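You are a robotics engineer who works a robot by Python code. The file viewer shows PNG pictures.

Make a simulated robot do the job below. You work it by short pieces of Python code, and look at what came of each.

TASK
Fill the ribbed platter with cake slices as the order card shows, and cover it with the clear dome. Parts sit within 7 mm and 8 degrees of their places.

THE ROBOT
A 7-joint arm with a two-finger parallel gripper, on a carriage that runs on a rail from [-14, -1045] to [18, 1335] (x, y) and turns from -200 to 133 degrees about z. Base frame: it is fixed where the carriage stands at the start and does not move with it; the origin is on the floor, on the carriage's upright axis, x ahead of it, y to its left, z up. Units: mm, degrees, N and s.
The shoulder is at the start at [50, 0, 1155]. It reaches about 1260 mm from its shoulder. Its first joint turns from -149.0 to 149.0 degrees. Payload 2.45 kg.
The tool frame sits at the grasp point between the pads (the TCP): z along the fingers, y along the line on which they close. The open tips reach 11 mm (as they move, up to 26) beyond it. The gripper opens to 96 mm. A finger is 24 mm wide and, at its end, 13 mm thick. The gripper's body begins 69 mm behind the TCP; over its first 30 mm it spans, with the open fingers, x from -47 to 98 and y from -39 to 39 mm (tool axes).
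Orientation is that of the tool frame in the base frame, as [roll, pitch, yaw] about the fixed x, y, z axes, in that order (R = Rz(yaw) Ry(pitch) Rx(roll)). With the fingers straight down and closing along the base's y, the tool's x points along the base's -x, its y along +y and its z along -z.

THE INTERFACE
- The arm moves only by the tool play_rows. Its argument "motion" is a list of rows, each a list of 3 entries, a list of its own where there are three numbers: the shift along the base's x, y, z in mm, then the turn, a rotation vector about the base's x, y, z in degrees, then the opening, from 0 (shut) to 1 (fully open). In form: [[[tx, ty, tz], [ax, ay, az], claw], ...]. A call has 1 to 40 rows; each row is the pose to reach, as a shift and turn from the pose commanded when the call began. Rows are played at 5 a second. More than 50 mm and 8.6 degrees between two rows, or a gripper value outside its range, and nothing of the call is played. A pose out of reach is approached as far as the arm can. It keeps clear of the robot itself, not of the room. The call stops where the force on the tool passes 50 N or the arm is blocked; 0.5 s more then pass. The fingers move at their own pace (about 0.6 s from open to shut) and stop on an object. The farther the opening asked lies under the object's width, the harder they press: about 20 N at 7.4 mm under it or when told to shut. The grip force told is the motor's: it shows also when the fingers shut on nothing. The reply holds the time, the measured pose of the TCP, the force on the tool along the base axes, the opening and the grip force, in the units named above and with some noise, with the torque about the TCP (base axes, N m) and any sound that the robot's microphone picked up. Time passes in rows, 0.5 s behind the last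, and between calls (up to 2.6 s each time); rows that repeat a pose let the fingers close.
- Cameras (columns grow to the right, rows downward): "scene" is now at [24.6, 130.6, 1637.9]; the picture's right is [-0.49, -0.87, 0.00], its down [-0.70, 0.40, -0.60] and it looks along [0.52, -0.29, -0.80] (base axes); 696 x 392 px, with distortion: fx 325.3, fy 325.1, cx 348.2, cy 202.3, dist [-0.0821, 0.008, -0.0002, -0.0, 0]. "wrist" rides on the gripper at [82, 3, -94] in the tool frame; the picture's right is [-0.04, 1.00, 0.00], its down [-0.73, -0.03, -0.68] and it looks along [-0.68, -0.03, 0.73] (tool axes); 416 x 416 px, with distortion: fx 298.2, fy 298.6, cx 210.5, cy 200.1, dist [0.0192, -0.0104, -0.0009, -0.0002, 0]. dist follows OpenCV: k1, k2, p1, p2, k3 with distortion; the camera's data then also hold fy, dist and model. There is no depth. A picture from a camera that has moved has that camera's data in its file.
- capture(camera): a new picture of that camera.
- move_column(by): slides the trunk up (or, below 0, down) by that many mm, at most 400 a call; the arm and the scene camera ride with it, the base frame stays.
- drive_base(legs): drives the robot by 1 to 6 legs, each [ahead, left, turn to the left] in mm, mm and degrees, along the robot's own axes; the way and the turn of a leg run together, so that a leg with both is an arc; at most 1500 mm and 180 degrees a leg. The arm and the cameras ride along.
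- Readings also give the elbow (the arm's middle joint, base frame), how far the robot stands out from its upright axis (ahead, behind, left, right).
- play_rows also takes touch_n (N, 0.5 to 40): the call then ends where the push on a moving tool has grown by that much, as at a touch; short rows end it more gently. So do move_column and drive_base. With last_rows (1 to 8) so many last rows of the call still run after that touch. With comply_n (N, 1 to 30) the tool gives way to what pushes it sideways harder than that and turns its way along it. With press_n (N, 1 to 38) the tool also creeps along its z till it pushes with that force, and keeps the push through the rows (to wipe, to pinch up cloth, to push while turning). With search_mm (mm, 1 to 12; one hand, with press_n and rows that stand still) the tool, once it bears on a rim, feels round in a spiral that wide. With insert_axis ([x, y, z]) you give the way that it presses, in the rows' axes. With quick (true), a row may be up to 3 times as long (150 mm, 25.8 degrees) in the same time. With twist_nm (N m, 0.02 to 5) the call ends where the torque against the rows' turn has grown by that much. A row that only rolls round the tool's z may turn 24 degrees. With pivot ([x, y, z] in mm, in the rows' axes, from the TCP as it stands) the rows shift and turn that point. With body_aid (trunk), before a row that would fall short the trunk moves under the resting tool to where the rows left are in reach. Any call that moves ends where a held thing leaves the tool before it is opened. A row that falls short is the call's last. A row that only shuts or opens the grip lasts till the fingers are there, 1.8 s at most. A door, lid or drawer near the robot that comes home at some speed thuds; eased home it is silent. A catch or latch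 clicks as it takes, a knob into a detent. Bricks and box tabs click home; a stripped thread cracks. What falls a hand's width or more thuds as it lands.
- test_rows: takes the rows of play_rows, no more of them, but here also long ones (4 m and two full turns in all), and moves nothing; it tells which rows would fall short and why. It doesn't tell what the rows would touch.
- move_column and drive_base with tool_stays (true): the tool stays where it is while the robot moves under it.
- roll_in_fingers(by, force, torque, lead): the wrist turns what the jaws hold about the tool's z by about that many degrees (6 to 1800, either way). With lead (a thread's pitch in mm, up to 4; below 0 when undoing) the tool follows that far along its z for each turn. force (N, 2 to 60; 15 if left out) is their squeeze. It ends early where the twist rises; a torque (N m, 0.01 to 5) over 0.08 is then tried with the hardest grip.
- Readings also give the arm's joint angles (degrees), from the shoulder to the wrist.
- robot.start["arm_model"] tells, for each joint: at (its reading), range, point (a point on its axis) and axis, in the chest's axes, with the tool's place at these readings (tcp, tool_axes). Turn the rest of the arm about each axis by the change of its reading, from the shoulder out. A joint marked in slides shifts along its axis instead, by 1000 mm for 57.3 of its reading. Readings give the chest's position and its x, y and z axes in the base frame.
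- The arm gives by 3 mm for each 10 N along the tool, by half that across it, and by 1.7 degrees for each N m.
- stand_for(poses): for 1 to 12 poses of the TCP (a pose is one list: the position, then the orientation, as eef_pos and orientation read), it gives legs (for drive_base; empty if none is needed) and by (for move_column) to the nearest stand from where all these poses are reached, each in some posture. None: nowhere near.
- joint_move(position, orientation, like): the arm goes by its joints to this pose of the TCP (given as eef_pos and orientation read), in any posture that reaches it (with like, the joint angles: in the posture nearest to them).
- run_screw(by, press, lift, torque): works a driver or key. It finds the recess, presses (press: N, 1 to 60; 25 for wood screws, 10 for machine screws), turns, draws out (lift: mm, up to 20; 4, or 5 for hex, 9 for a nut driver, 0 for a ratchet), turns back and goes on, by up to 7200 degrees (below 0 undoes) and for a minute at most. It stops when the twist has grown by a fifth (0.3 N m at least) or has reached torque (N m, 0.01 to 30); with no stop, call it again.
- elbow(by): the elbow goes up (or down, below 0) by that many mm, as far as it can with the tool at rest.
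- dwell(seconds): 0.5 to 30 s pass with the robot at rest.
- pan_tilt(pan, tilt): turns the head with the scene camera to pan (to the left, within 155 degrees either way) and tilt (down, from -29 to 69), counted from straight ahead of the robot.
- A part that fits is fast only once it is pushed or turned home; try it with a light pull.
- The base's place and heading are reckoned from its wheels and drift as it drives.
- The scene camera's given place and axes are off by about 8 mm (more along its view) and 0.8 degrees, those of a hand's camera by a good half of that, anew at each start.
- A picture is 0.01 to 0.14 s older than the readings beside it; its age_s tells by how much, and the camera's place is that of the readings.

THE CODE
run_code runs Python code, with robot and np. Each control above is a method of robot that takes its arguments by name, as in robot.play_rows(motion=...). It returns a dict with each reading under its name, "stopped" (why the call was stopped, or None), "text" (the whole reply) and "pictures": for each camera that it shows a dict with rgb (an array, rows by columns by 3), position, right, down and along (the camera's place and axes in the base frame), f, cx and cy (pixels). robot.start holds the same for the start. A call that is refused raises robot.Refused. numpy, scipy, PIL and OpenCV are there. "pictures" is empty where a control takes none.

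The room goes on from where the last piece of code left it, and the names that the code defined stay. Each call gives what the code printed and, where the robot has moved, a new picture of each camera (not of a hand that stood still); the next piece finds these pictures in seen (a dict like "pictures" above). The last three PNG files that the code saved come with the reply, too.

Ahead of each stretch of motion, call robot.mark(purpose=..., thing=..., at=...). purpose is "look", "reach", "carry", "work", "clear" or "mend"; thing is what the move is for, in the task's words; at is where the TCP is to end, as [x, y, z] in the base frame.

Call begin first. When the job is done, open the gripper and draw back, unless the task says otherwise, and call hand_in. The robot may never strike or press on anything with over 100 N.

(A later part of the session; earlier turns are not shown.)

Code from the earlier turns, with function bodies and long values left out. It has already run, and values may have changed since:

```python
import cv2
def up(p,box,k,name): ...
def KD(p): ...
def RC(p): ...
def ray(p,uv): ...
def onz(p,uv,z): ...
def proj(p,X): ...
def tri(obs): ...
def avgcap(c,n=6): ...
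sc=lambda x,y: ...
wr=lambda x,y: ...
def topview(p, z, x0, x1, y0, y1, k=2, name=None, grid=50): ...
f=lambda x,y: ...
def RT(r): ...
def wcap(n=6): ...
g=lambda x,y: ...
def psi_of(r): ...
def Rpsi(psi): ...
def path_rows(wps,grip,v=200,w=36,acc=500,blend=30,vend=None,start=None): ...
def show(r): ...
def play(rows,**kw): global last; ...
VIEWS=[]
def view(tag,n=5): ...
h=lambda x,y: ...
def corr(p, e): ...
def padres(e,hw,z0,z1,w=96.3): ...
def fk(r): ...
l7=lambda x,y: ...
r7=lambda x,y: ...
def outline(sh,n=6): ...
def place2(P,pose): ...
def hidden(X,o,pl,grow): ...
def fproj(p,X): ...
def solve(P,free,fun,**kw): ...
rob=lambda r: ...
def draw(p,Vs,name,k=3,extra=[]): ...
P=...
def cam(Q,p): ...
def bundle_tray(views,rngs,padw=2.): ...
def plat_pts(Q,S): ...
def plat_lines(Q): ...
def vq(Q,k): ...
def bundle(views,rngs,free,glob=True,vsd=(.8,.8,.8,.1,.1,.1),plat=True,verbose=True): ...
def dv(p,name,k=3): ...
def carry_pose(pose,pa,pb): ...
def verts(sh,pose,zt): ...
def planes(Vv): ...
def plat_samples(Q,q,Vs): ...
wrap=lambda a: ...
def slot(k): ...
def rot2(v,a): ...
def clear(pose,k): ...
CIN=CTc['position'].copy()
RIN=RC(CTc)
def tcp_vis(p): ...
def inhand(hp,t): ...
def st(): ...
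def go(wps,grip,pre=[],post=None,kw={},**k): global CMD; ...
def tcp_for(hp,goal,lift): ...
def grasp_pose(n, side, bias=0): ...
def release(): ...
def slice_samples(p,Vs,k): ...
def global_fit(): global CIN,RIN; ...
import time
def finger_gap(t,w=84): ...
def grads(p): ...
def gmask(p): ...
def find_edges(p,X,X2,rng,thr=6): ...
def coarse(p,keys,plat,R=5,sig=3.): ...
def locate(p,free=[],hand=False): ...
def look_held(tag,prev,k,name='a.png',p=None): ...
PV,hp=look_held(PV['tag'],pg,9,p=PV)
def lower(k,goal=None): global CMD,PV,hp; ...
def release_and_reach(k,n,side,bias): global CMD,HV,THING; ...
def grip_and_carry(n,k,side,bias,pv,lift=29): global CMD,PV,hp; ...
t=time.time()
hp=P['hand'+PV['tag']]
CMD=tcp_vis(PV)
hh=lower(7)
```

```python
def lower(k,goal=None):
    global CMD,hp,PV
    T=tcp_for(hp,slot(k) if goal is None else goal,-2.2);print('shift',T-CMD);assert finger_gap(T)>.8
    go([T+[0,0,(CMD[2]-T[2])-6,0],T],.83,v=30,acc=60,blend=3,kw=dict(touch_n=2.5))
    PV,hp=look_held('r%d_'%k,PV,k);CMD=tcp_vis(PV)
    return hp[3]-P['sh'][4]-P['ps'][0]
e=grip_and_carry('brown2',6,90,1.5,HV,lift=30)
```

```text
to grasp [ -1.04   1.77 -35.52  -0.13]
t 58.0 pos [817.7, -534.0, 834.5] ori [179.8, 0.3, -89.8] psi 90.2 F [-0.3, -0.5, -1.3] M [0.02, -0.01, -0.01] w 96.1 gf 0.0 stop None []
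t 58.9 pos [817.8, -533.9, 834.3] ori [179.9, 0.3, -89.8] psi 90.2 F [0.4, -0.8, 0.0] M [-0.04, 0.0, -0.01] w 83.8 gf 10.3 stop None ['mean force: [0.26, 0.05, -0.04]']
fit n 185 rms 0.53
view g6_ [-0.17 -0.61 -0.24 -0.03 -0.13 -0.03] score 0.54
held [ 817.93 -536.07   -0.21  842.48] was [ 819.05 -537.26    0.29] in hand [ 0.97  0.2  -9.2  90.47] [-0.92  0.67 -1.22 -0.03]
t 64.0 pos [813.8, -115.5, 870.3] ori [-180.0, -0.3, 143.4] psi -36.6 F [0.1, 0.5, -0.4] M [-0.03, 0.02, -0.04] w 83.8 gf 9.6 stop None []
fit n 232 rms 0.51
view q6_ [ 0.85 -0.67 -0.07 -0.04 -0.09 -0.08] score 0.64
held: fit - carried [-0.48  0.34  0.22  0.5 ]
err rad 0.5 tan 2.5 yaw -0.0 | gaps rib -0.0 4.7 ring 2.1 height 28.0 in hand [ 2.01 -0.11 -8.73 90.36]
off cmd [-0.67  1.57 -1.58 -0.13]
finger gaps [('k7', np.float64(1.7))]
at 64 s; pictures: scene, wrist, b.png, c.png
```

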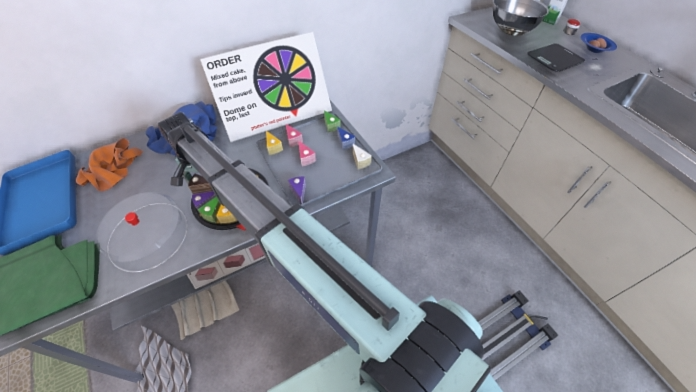

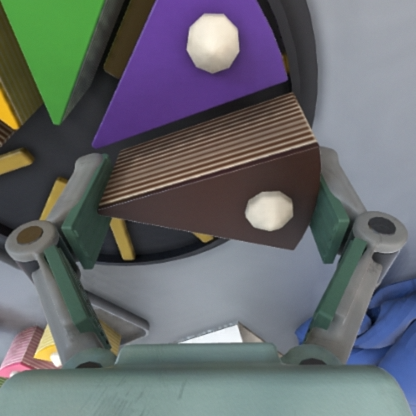

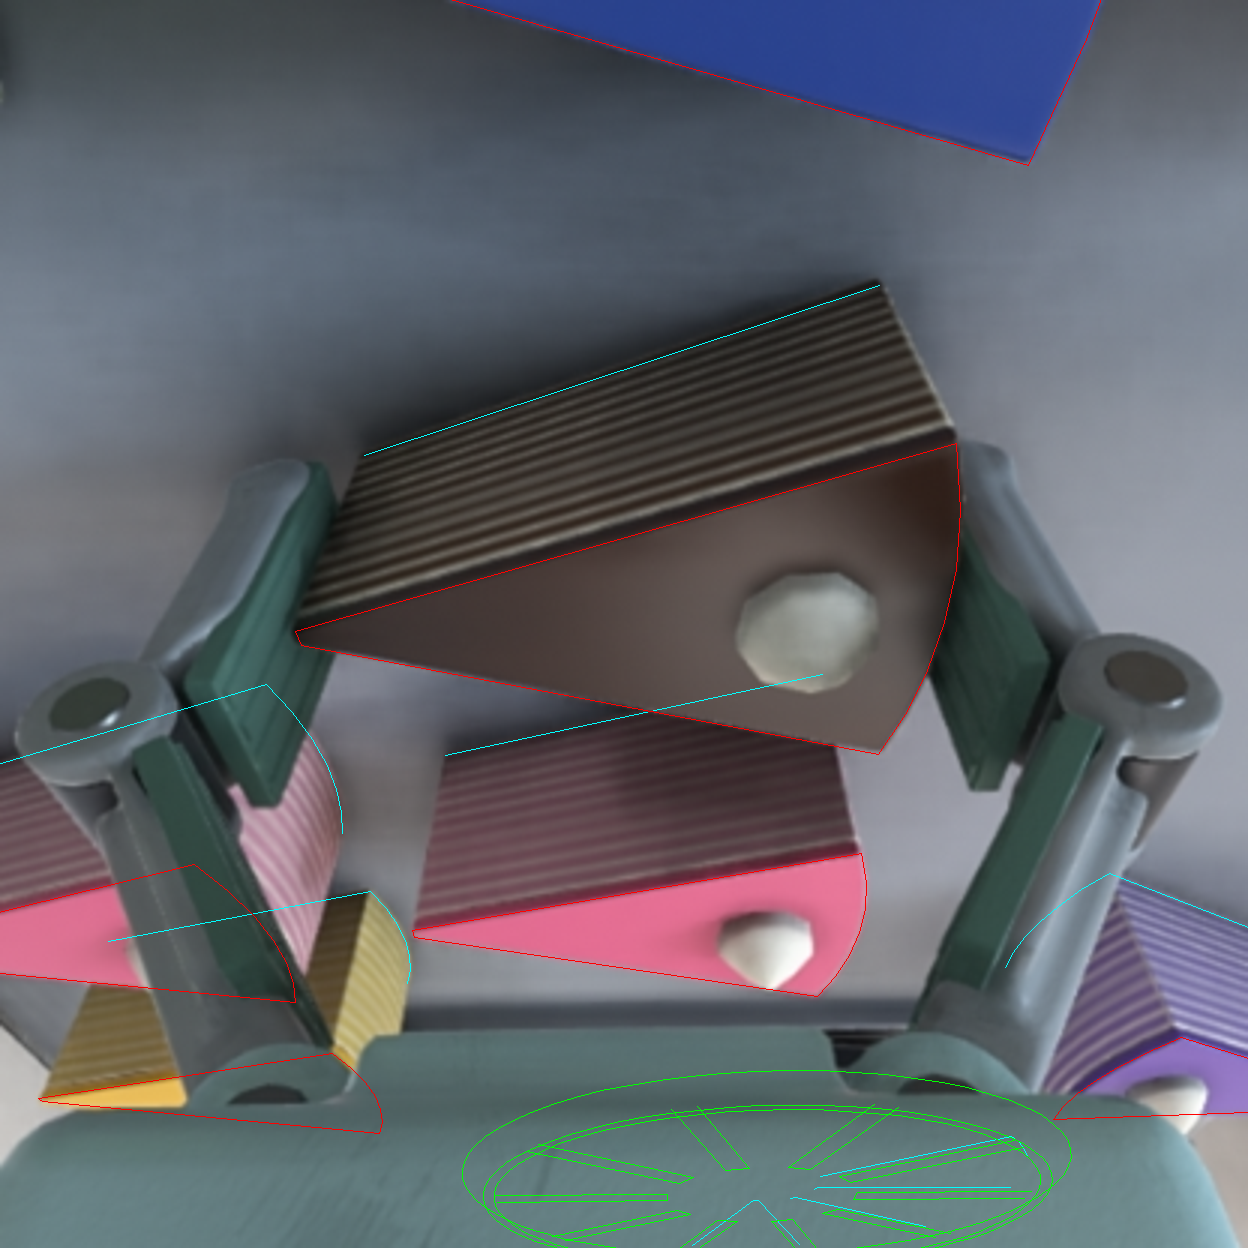

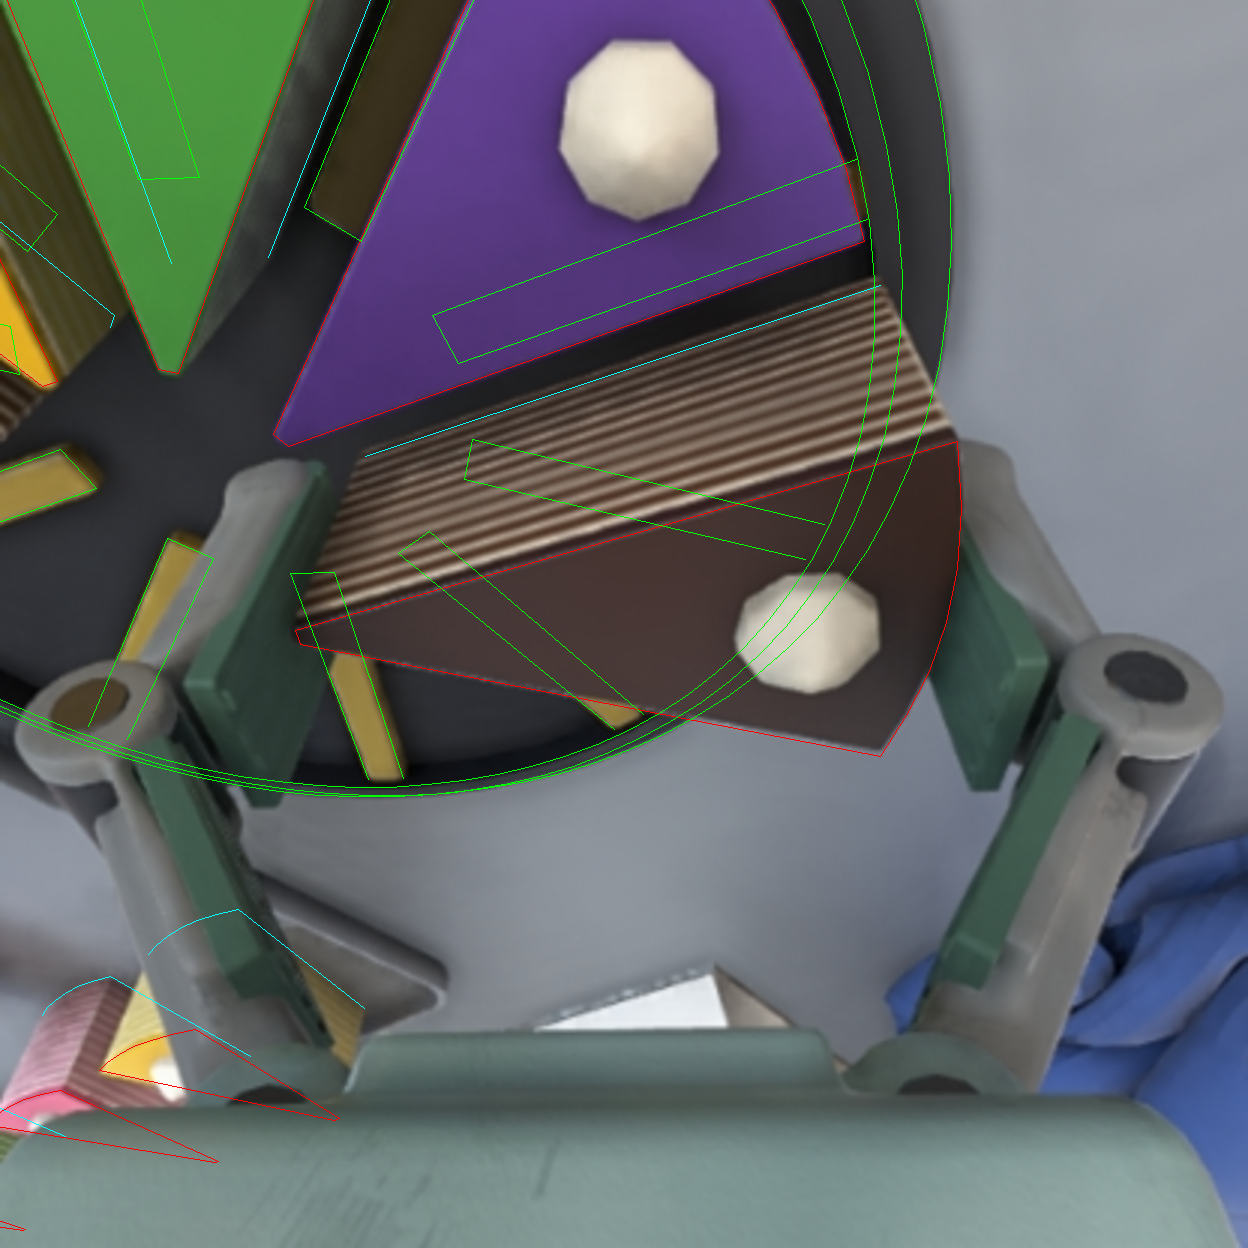

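```python
def slot_off(k,rad=0,tan=0,yaw=0):
    g_=slot(k);return np.r_[g_[:2]+rot2([rad,tan],g_[2]+180),g_[2]+yaw]
hh=lower(6,slot_off(6,0.2,-0.4))
if hh<2: release_and_reach(6,'pink1',90,1.5)
```

```text
shift [  2.12  -2.03 -30.16   0.02]
finger gaps [('k7', np.float64(4.7))]
t 65.9 pos [815.4, -116.1, 840.7] ori [179.9, 0.2, 143.5] psi -36.5 F [-0.3, -0.7, -0.3] M [-0.05, -0.06, -0.01] w 83.8 gf 9.8 stop None []
fit n 173 rms 0.47
view r6_ [ 1.94 -1.1   0.38 -0.03 -0.09 -0.08] score 0.65
held: fit - carried [-0.74  0.29  0.38  0.7 ]
err rad 1.0 tan 0.8 yaw 0.1 | gaps rib 1.7 3.2 ring 1.8 height -0.3 in hand [ 1.56 -0.02 -9.89 90.17]
t 67.8 pos [817.3, -116.1, 884.6] ori [179.9, 0.2, 143.5] psi -36.5 F [-0.2, -0.3, -0.2] M [-0.03, -0.01, 0.0] w 96.2 gf 0.0 stop None []
fit n 208 rms 0.4
view u6_ [ 1.03 -1.88 -0.86 -0.07 -0.05  0.07] score 0.65
PLACED 6 err rad 0.8 tan 1.5 yaw -0.1 | gaps rib 1.0 3.8 ring 2.0 [ 0.03 -0.19 -1.63  0.02]
t 72.5 pos [818.1, -457.5, 868.6] ori [179.9, -0.2, -92.0] psi 88.0 F [1.3, 0.1, 0.4] M [-0.03, -0.01, 0.02] w 96.2 gf 0.0 stop None []
fit n 221 rms 0.49
view h_pink1 [ 0.54  1.34 -0.41  0.13 -0.18 -0.04] score 0.58
hover [-0.96 -0.73  1.03 -0.11]
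at 73 s; pictures: scene, wrist, a.png, b.png, c.png
```

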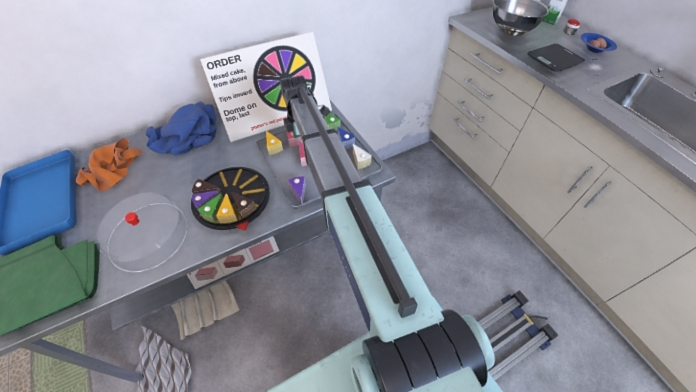

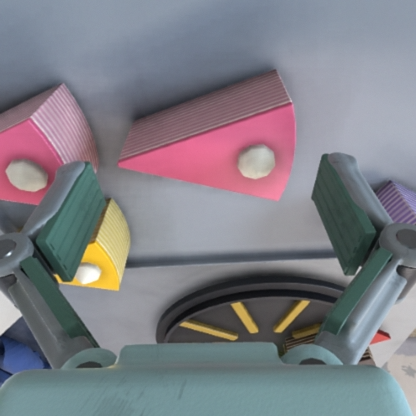

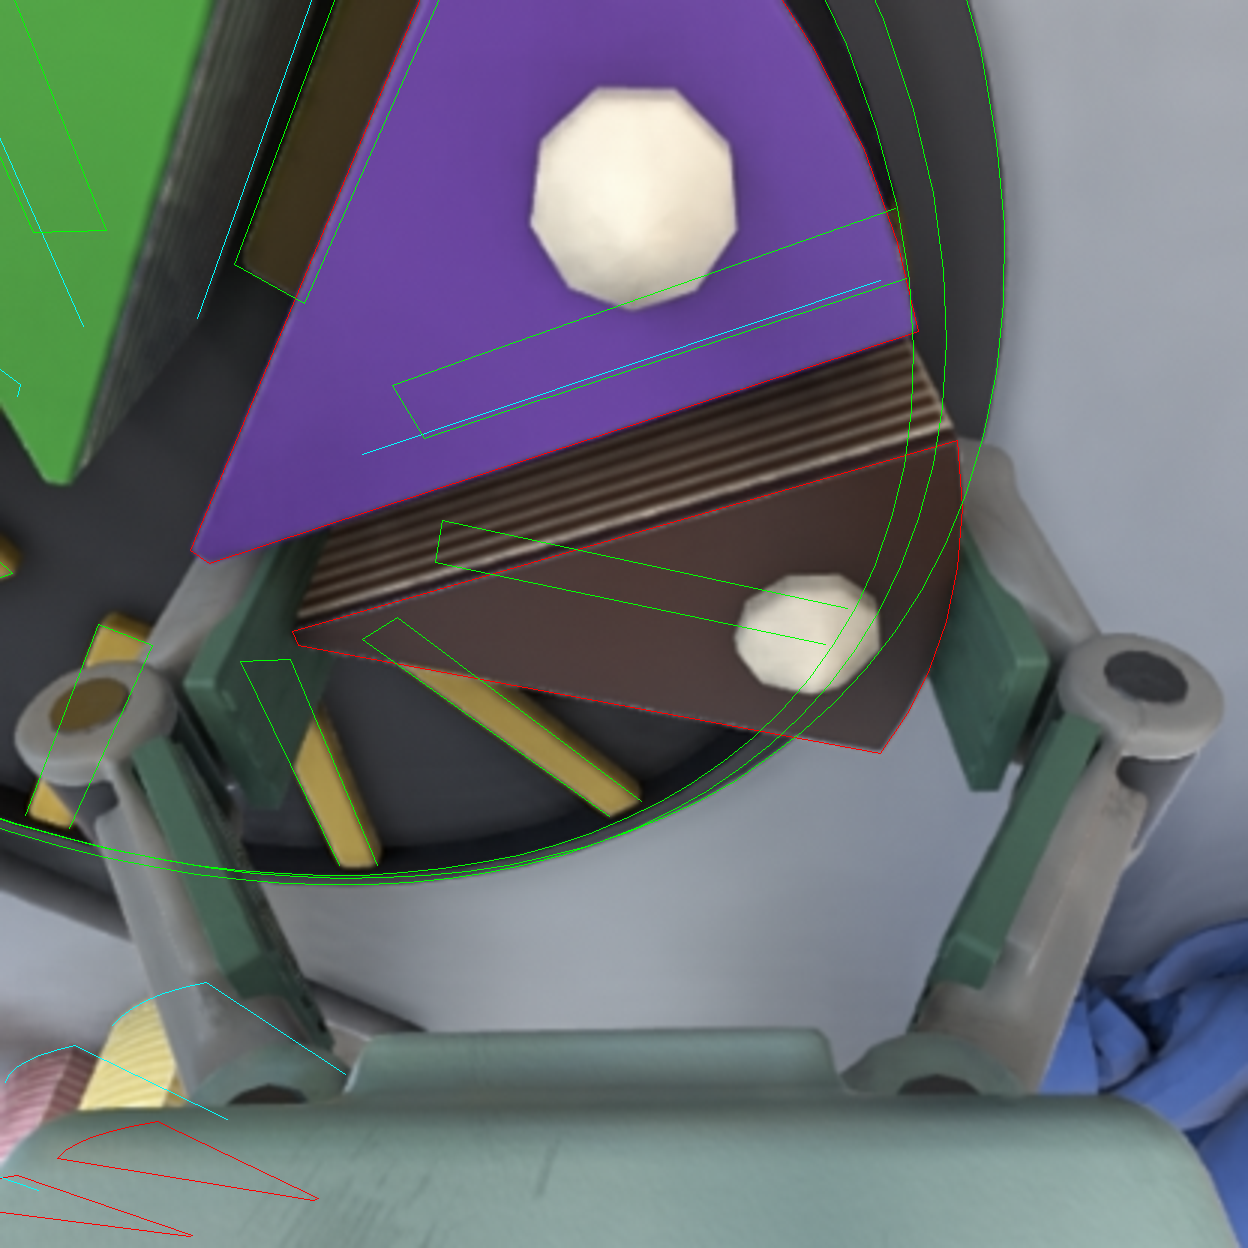

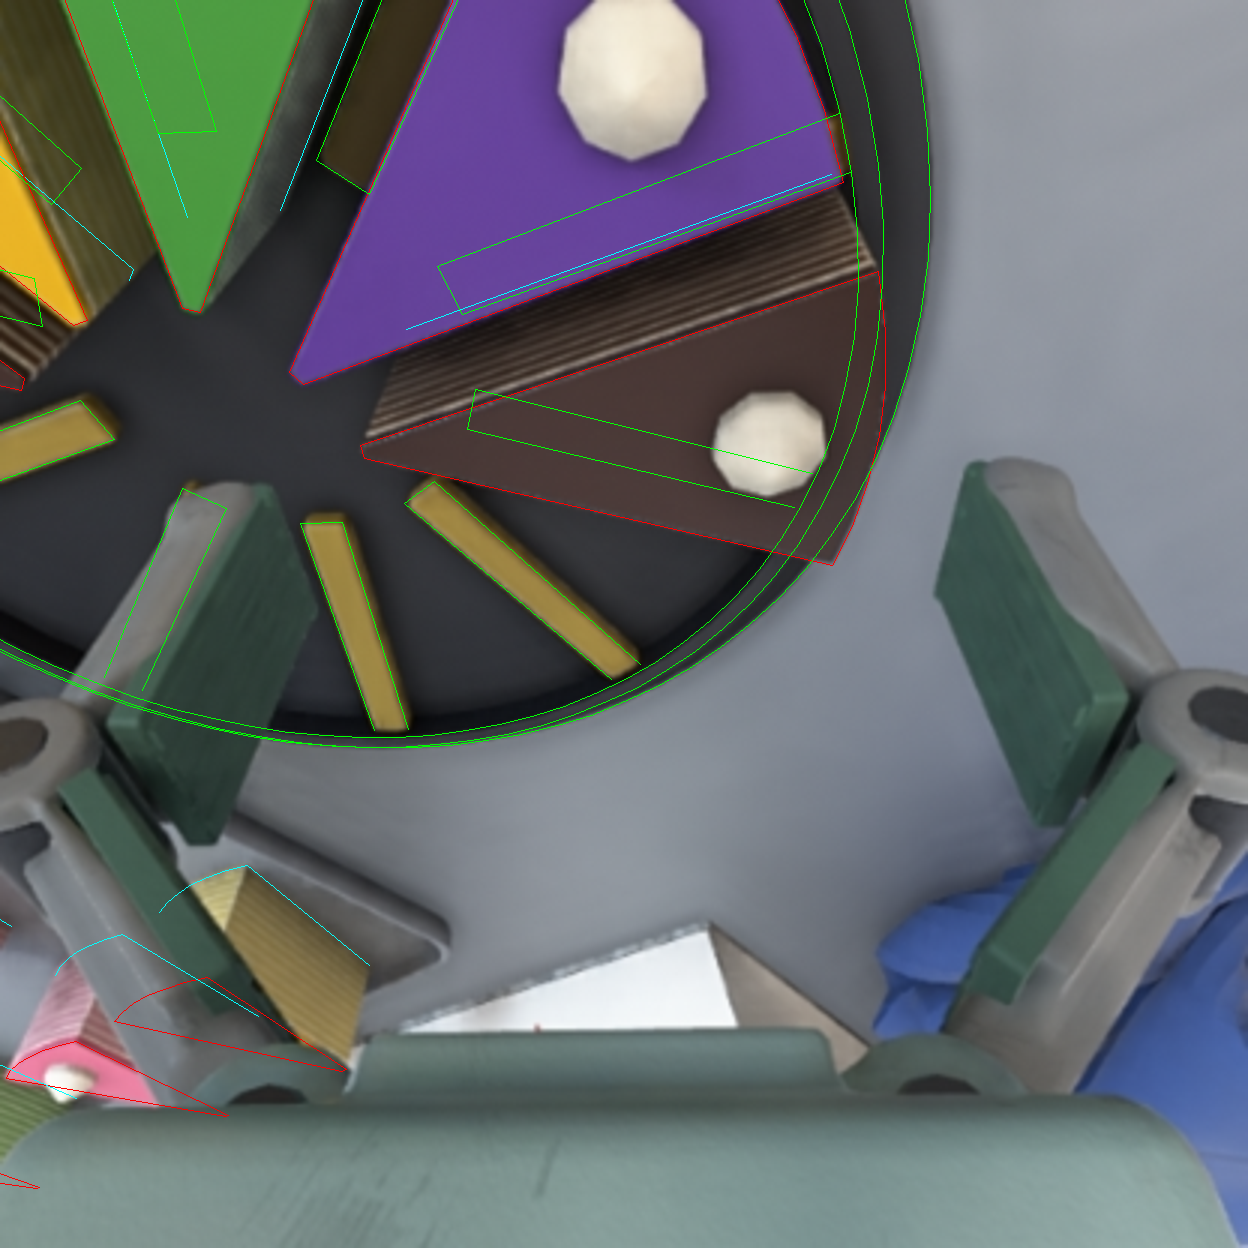

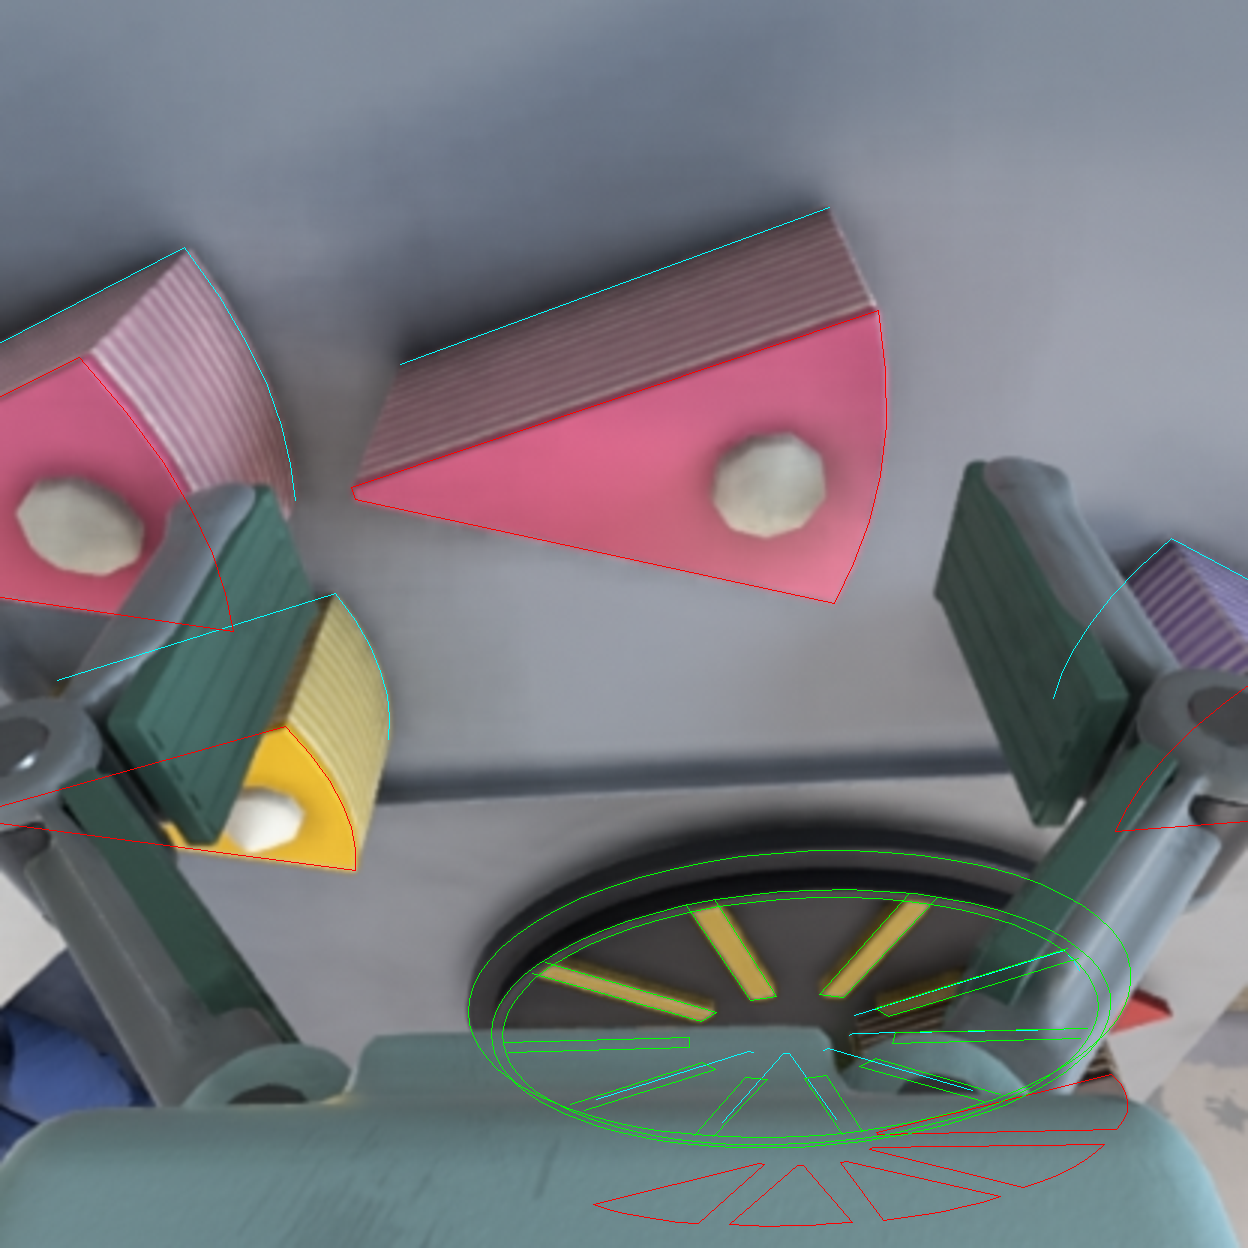

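```python
e=grip_and_carry('pink1',5,90,1.5,HV,lift=30)
```

```text
to grasp [  0.96   0.73 -35.03   0.11]
t 73.6 pos [819.1, -457.2, 834.1] ori [179.9, -0.2, -92.0] psi 88.0 F [1.0, -0.4, -0.6] M [-0.03, 0.02, 0.0] w 96.2 gf 0.0 stop None []
t 74.5 pos [819.1, -457.2, 833.9] ori [180.0, -0.2, -91.5] psi 88.5 F [-0.3, -0.5, 0.0] M [0.04, 0.04, 0.0] w 83.9 gf 10.1 stop None ['mean force: [-0.17, 0.0, 0.37]']
fit n 134 rms 0.47
view g5_ [-0.63 -0.01  1.02  0.07  0.18 -0.08] score 0.59
held [ 817.58 -453.4    -1.61  840.15] was [ 818.18 -457.59   -1.9 ] in hand [-2.11  1.93 -6.39 90.27] [ 1.23  0.53 -0.74  0.57]
t 80.7 pos [838.0, -149.4, 874.9] ori [-180.0, 0.1, 107.9] psi -72.1 F [-1.0, -0.5, -0.8] M [0.01, 0.01, -0.02] w 83.9 gf 9.8 stop None []
fit n 264 rms 0.47
view q5_ [ 1.86 -1.73 -0.77 -0.11 -0.14  0.06] score 0.57
held: fit - carried [-3.2   3.39  0.34  3.43]
err rad 0.0 tan 0.6 yaw 0.4 | gaps rib 1.3 2.6 ring 2.7 height 32.1 in hand [-0.8   0.73 -8.9  90.1 ]
off cmd [ 1.39 -0.31 -0.39  0.27]
finger gaps [('k6', np.float64(3.3))]
at 81 s; pictures: scene, wrist, b.png, c.png
```

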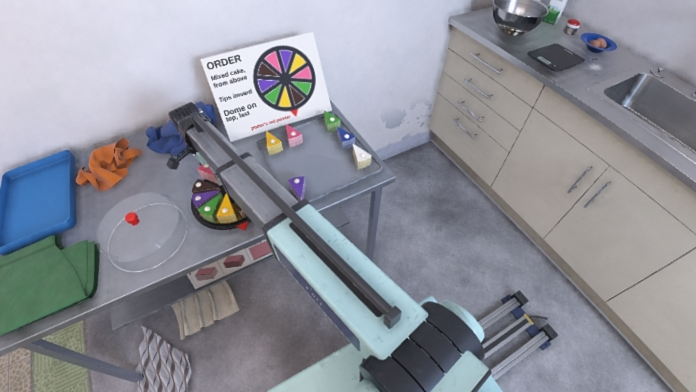

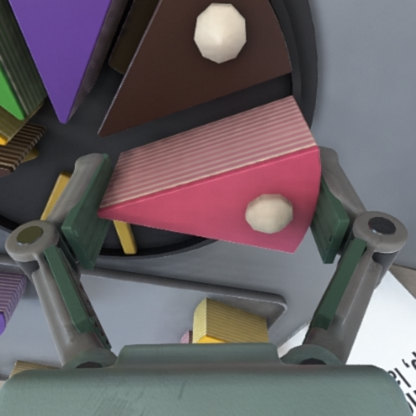

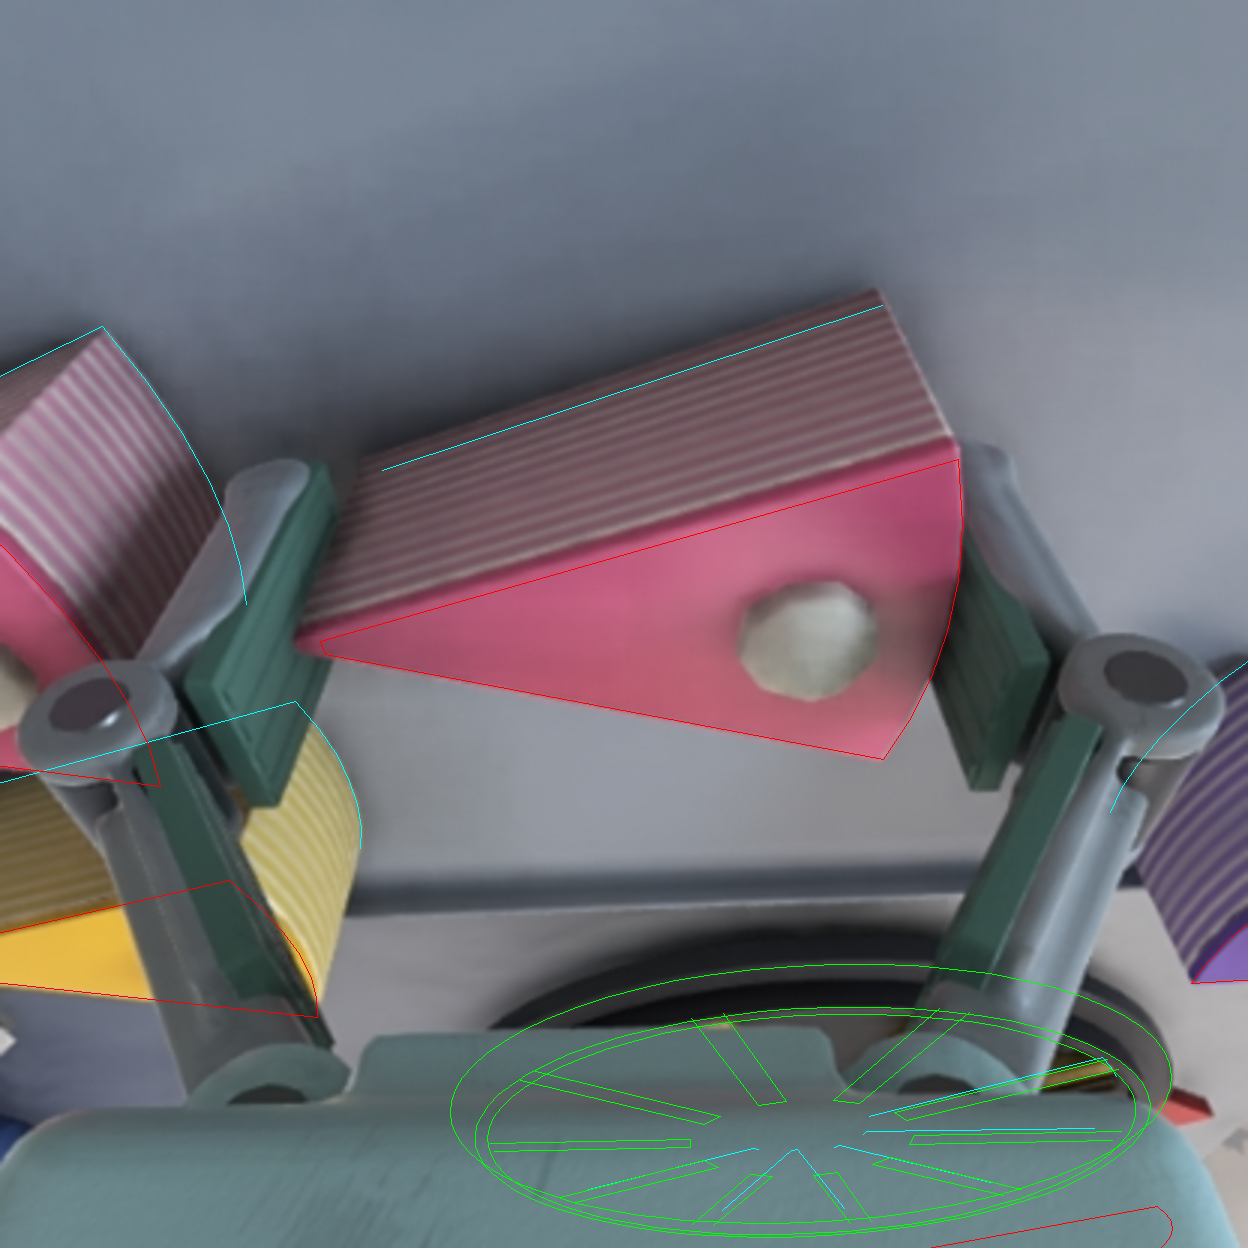

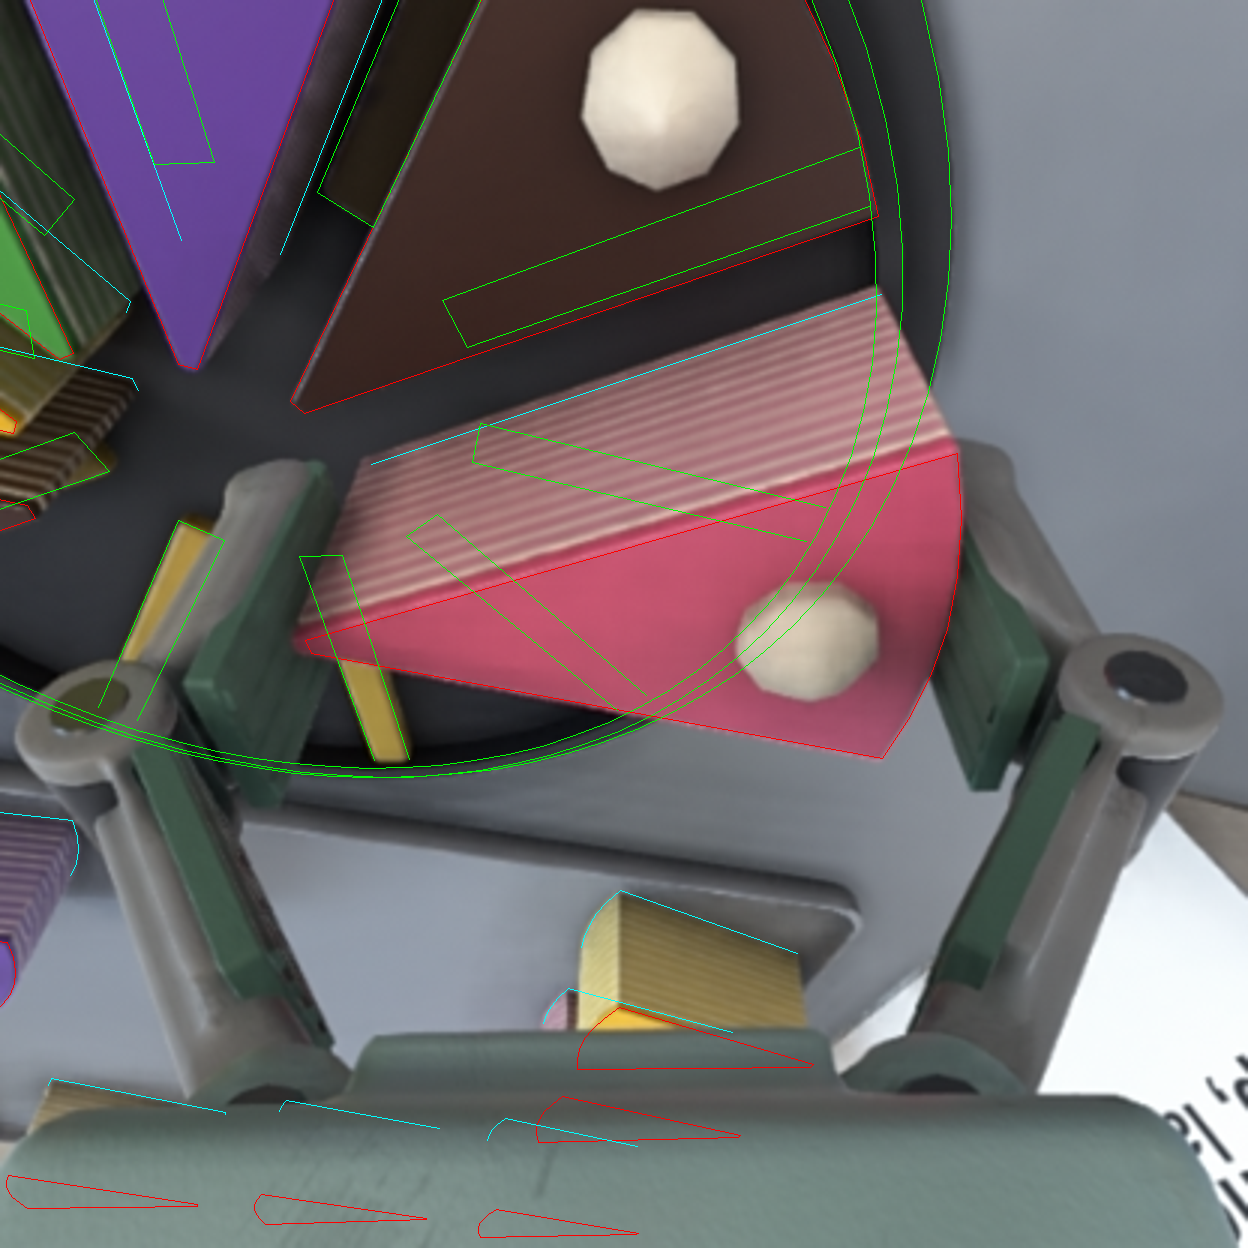

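```python
def center_hand(p):
    hk='hand'+p['tag'];q=cam(P,p);Rt=RC(q)@RIN.T;X=P[hk][[0,1,3]];L=Rt.T@(X-q['position'])+CIN
    X=X-Rt[:,1]*(L[1]+.15);P[hk]=np.array([X[0],X[1],P[hk][2],X[2]]);return Rt
def coarse_hand(p):
    hk='hand'+p['tag'];Rt=center_hand(p);gx,gy=grads(p);q=cam(P,p);Vs={k:vq(P,k) for k in p['obj']}
    I,J,T=slice_samples(q,Vs,hk);X=Vs[hk][I]*(1-T[:,None])+Vs[hk][J]*T[:,None];X2=X+(Vs[hk][J]-Vs[hk][I])*.02
    tg=fproj(q,X2)-fproj(q,X);tg/=np.linalg.norm(tg,axis=1)[:,None]
    a=np.arange(-4,4.01,.25);D0=np.stack(np.meshgrid(a,[-.25,0,.25],a),-1).reshape(-1,3);D=D0@Rt.T
    U=fproj(q,(X[None]+D[:,None]).reshape(-1,3)).astype(np.float32).reshape(len(D),len(X),2)
    G=np.linalg.norm(cv2.remap(gx,U[...,0],U[...,1],cv2.INTER_LINEAR)*-tg[None,:,1,None]+cv2.remap(gy,U[...,0],U[...,1],cv2.INTER_LINEAR)*tg[None,:,0,None],axis=2)
    d=D[((G/(G+12)).mean(1)-.001*(D**2).sum(1)).argmax()];P[hk]=P[hk]+[d[0],d[1],0,d[2]]
def locate(p,free=[],hand=False):
    P['v'+p['tag']]=np.zeros(6);hk='hand'+p['tag'];has=hk in p['obj']
    d,sc_=coarse(p,[k for k in p['obj'] if k!=hk],True);P['v'+p['tag']][:3]=-RC(p).T@d
    if has:
        if not hand: P[hk]=P[hk]-[d[0],d[1],0,d[2]]
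        coarse_hand(p)
    bundle([p],[2.2,2,2],free+[hk]*has,glob=False,vsd=(2,2,2,.15,.15,.2));print('view',p['tag'],P['v'+p['tag']],'score %.2f'%sc_)
pg=VIEWS[-2];P['hand'+pg['tag']]=np.r_[P['pink1'],P['zt']];locate(pg,hand=True);print(P['hand'+pg['tag']],inhand(P['hand'+pg['tag']],tcp_vis(pg)))
PV,hp=look_held(PV['tag'],pg,5,p=PV);CMD=tcp_vis(PV);finger_gap(CMD)
```

```text
fit n 133 rms 0.5
view g5_ [-0.6  -0.02  1.02  0.07  0.17 -0.09] score 0.59
[ 819.29 -457.86   -1.46  843.53] [ 2.3   0.09 -9.78 90.13]
fit n 264 rms 0.47
view q5_ [ 1.86 -1.73 -0.77 -0.11 -0.14  0.06] score 0.57
held: fit - carried [-0.12 -0.3   0.2   0.09]
err rad -0.9 tan 2.8 yaw 0.5 | gaps rib -1.1 4.4 ring 3.5 height 33.8 in hand [  1.42  -0.18 -10.57  90.03]
finger gaps [('k6', np.float64(3.3))]
at 81 s; pictures: a.png
```

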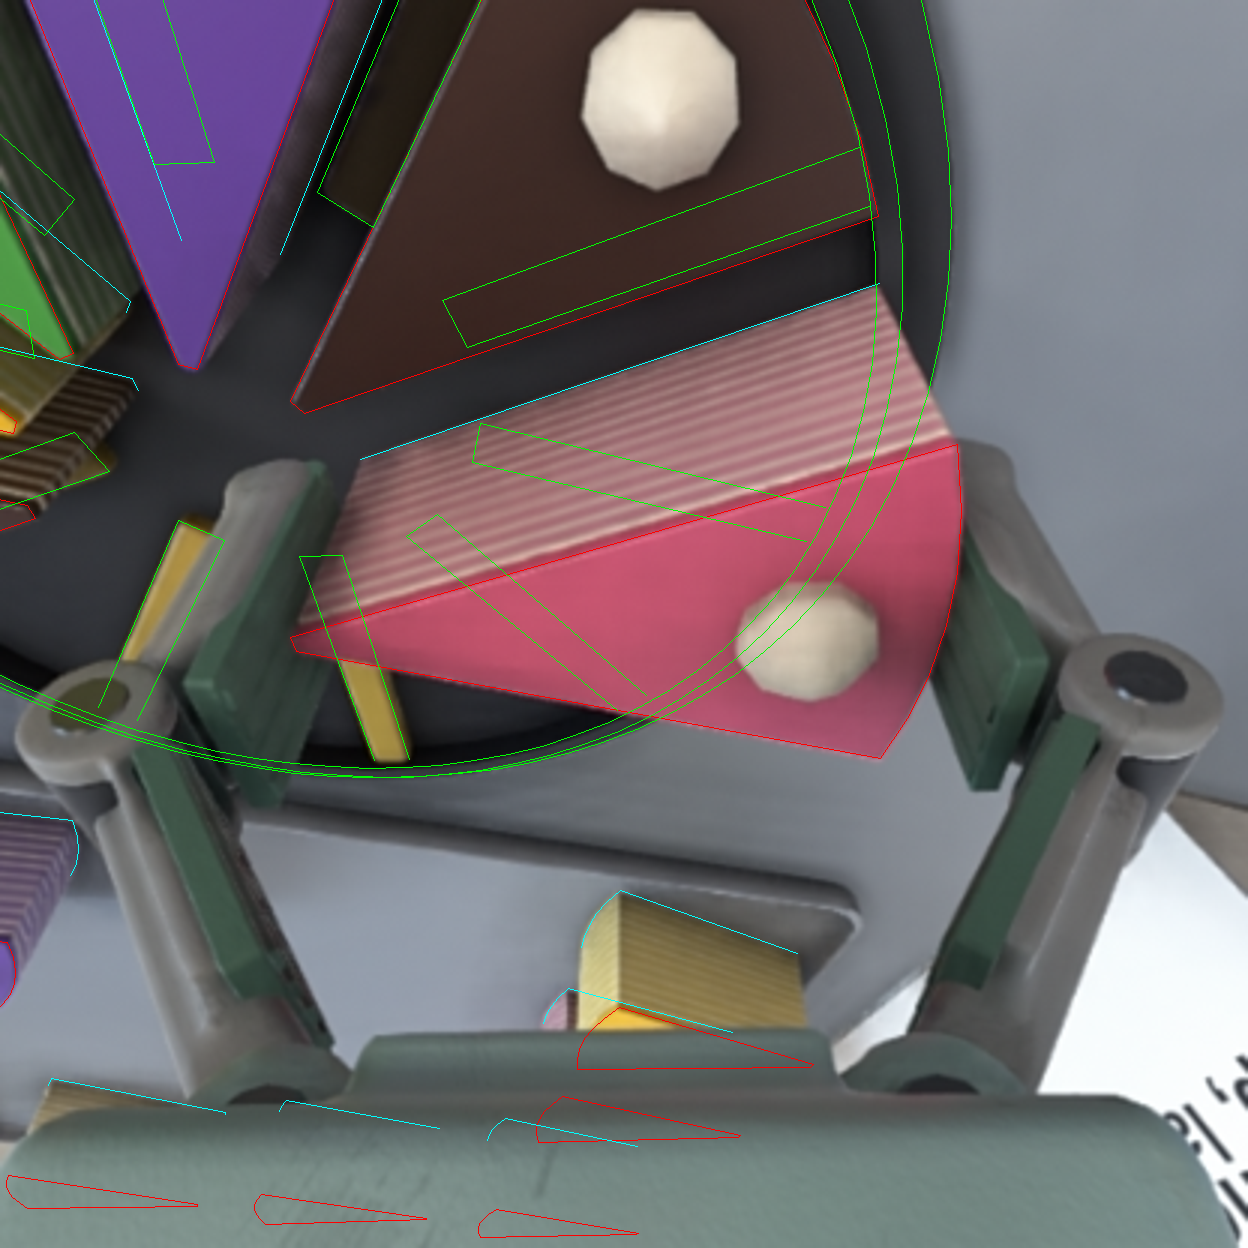

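```python
hh=lower(5,slot_off(5,0.2,0))
if hh<2: release_and_reach(5,'purple1',90,1.5)
```

```text
shift [  1.87  -2.35 -35.99  -0.51]
finger gaps [('k6', np.float64(5.7))]
t 83.2 pos [839.7, -152.0, 840.8] ori [180.0, 0.2, 107.3] psi -72.7 F [-0.4, 0.7, 0.4] M [0.01, -0.03, 0.01] w 83.9 gf 10.0 stop stopped in row 9: the force on the tool changed by as much as was asked; the commanded pose now lies on the row's line, as far along as the tool got []
fit n 166 rms 0.5
view r5_ [ 1.42 -1.47 -1.09  0.11  0.03  0.07] score 0.55
held: fit - carried [ 0.18 -0.45 -0.44 -0.02]
err rad 0.1 tan -0.4 yaw -0.1 | gaps rib 2.5 1.8 ring 2.6 height -0.2 in hand [  1.23  -0.02 -10.5   90.25]
t 84.9 pos [840.6, -151.0, 886.3] ori [179.9, 0.2, 107.3] psi -72.7 F [-0.1, -0.6, 0.0] M [-0.04, -0.01, -0.02] w 95.9 gf 0.0 stop None []
fit n 279 rms 0.5
view u5_ [ 0.88 -1.18 -1.9  -0.03 -0.08 -0.01] score 0.63
PLACED 5 err rad 0.0 tan 0.0 yaw -0.1 | gaps rib 2.2 2.1 ring 2.7 [0.47 1.21 0.4  0.06]
t 87.4 pos [668.1, -370.9, 867.9] ori [179.8, -0.1, 75.4] psi -104.6 F [0.0, -0.6, 0.3] M [0.04, 0.01, -0.01] w 95.9 gf 0.0 stop None []
fit n 93 rms 0.52
view h_purple1 [-1.73 -1.83 -3.37 -0.02  0.    0.18] score 0.57
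hover [ 0.14  2.81  0.85 -0.1 ]
at 87 s; pictures: scene, wrist, a.png, b.png, c.png
```

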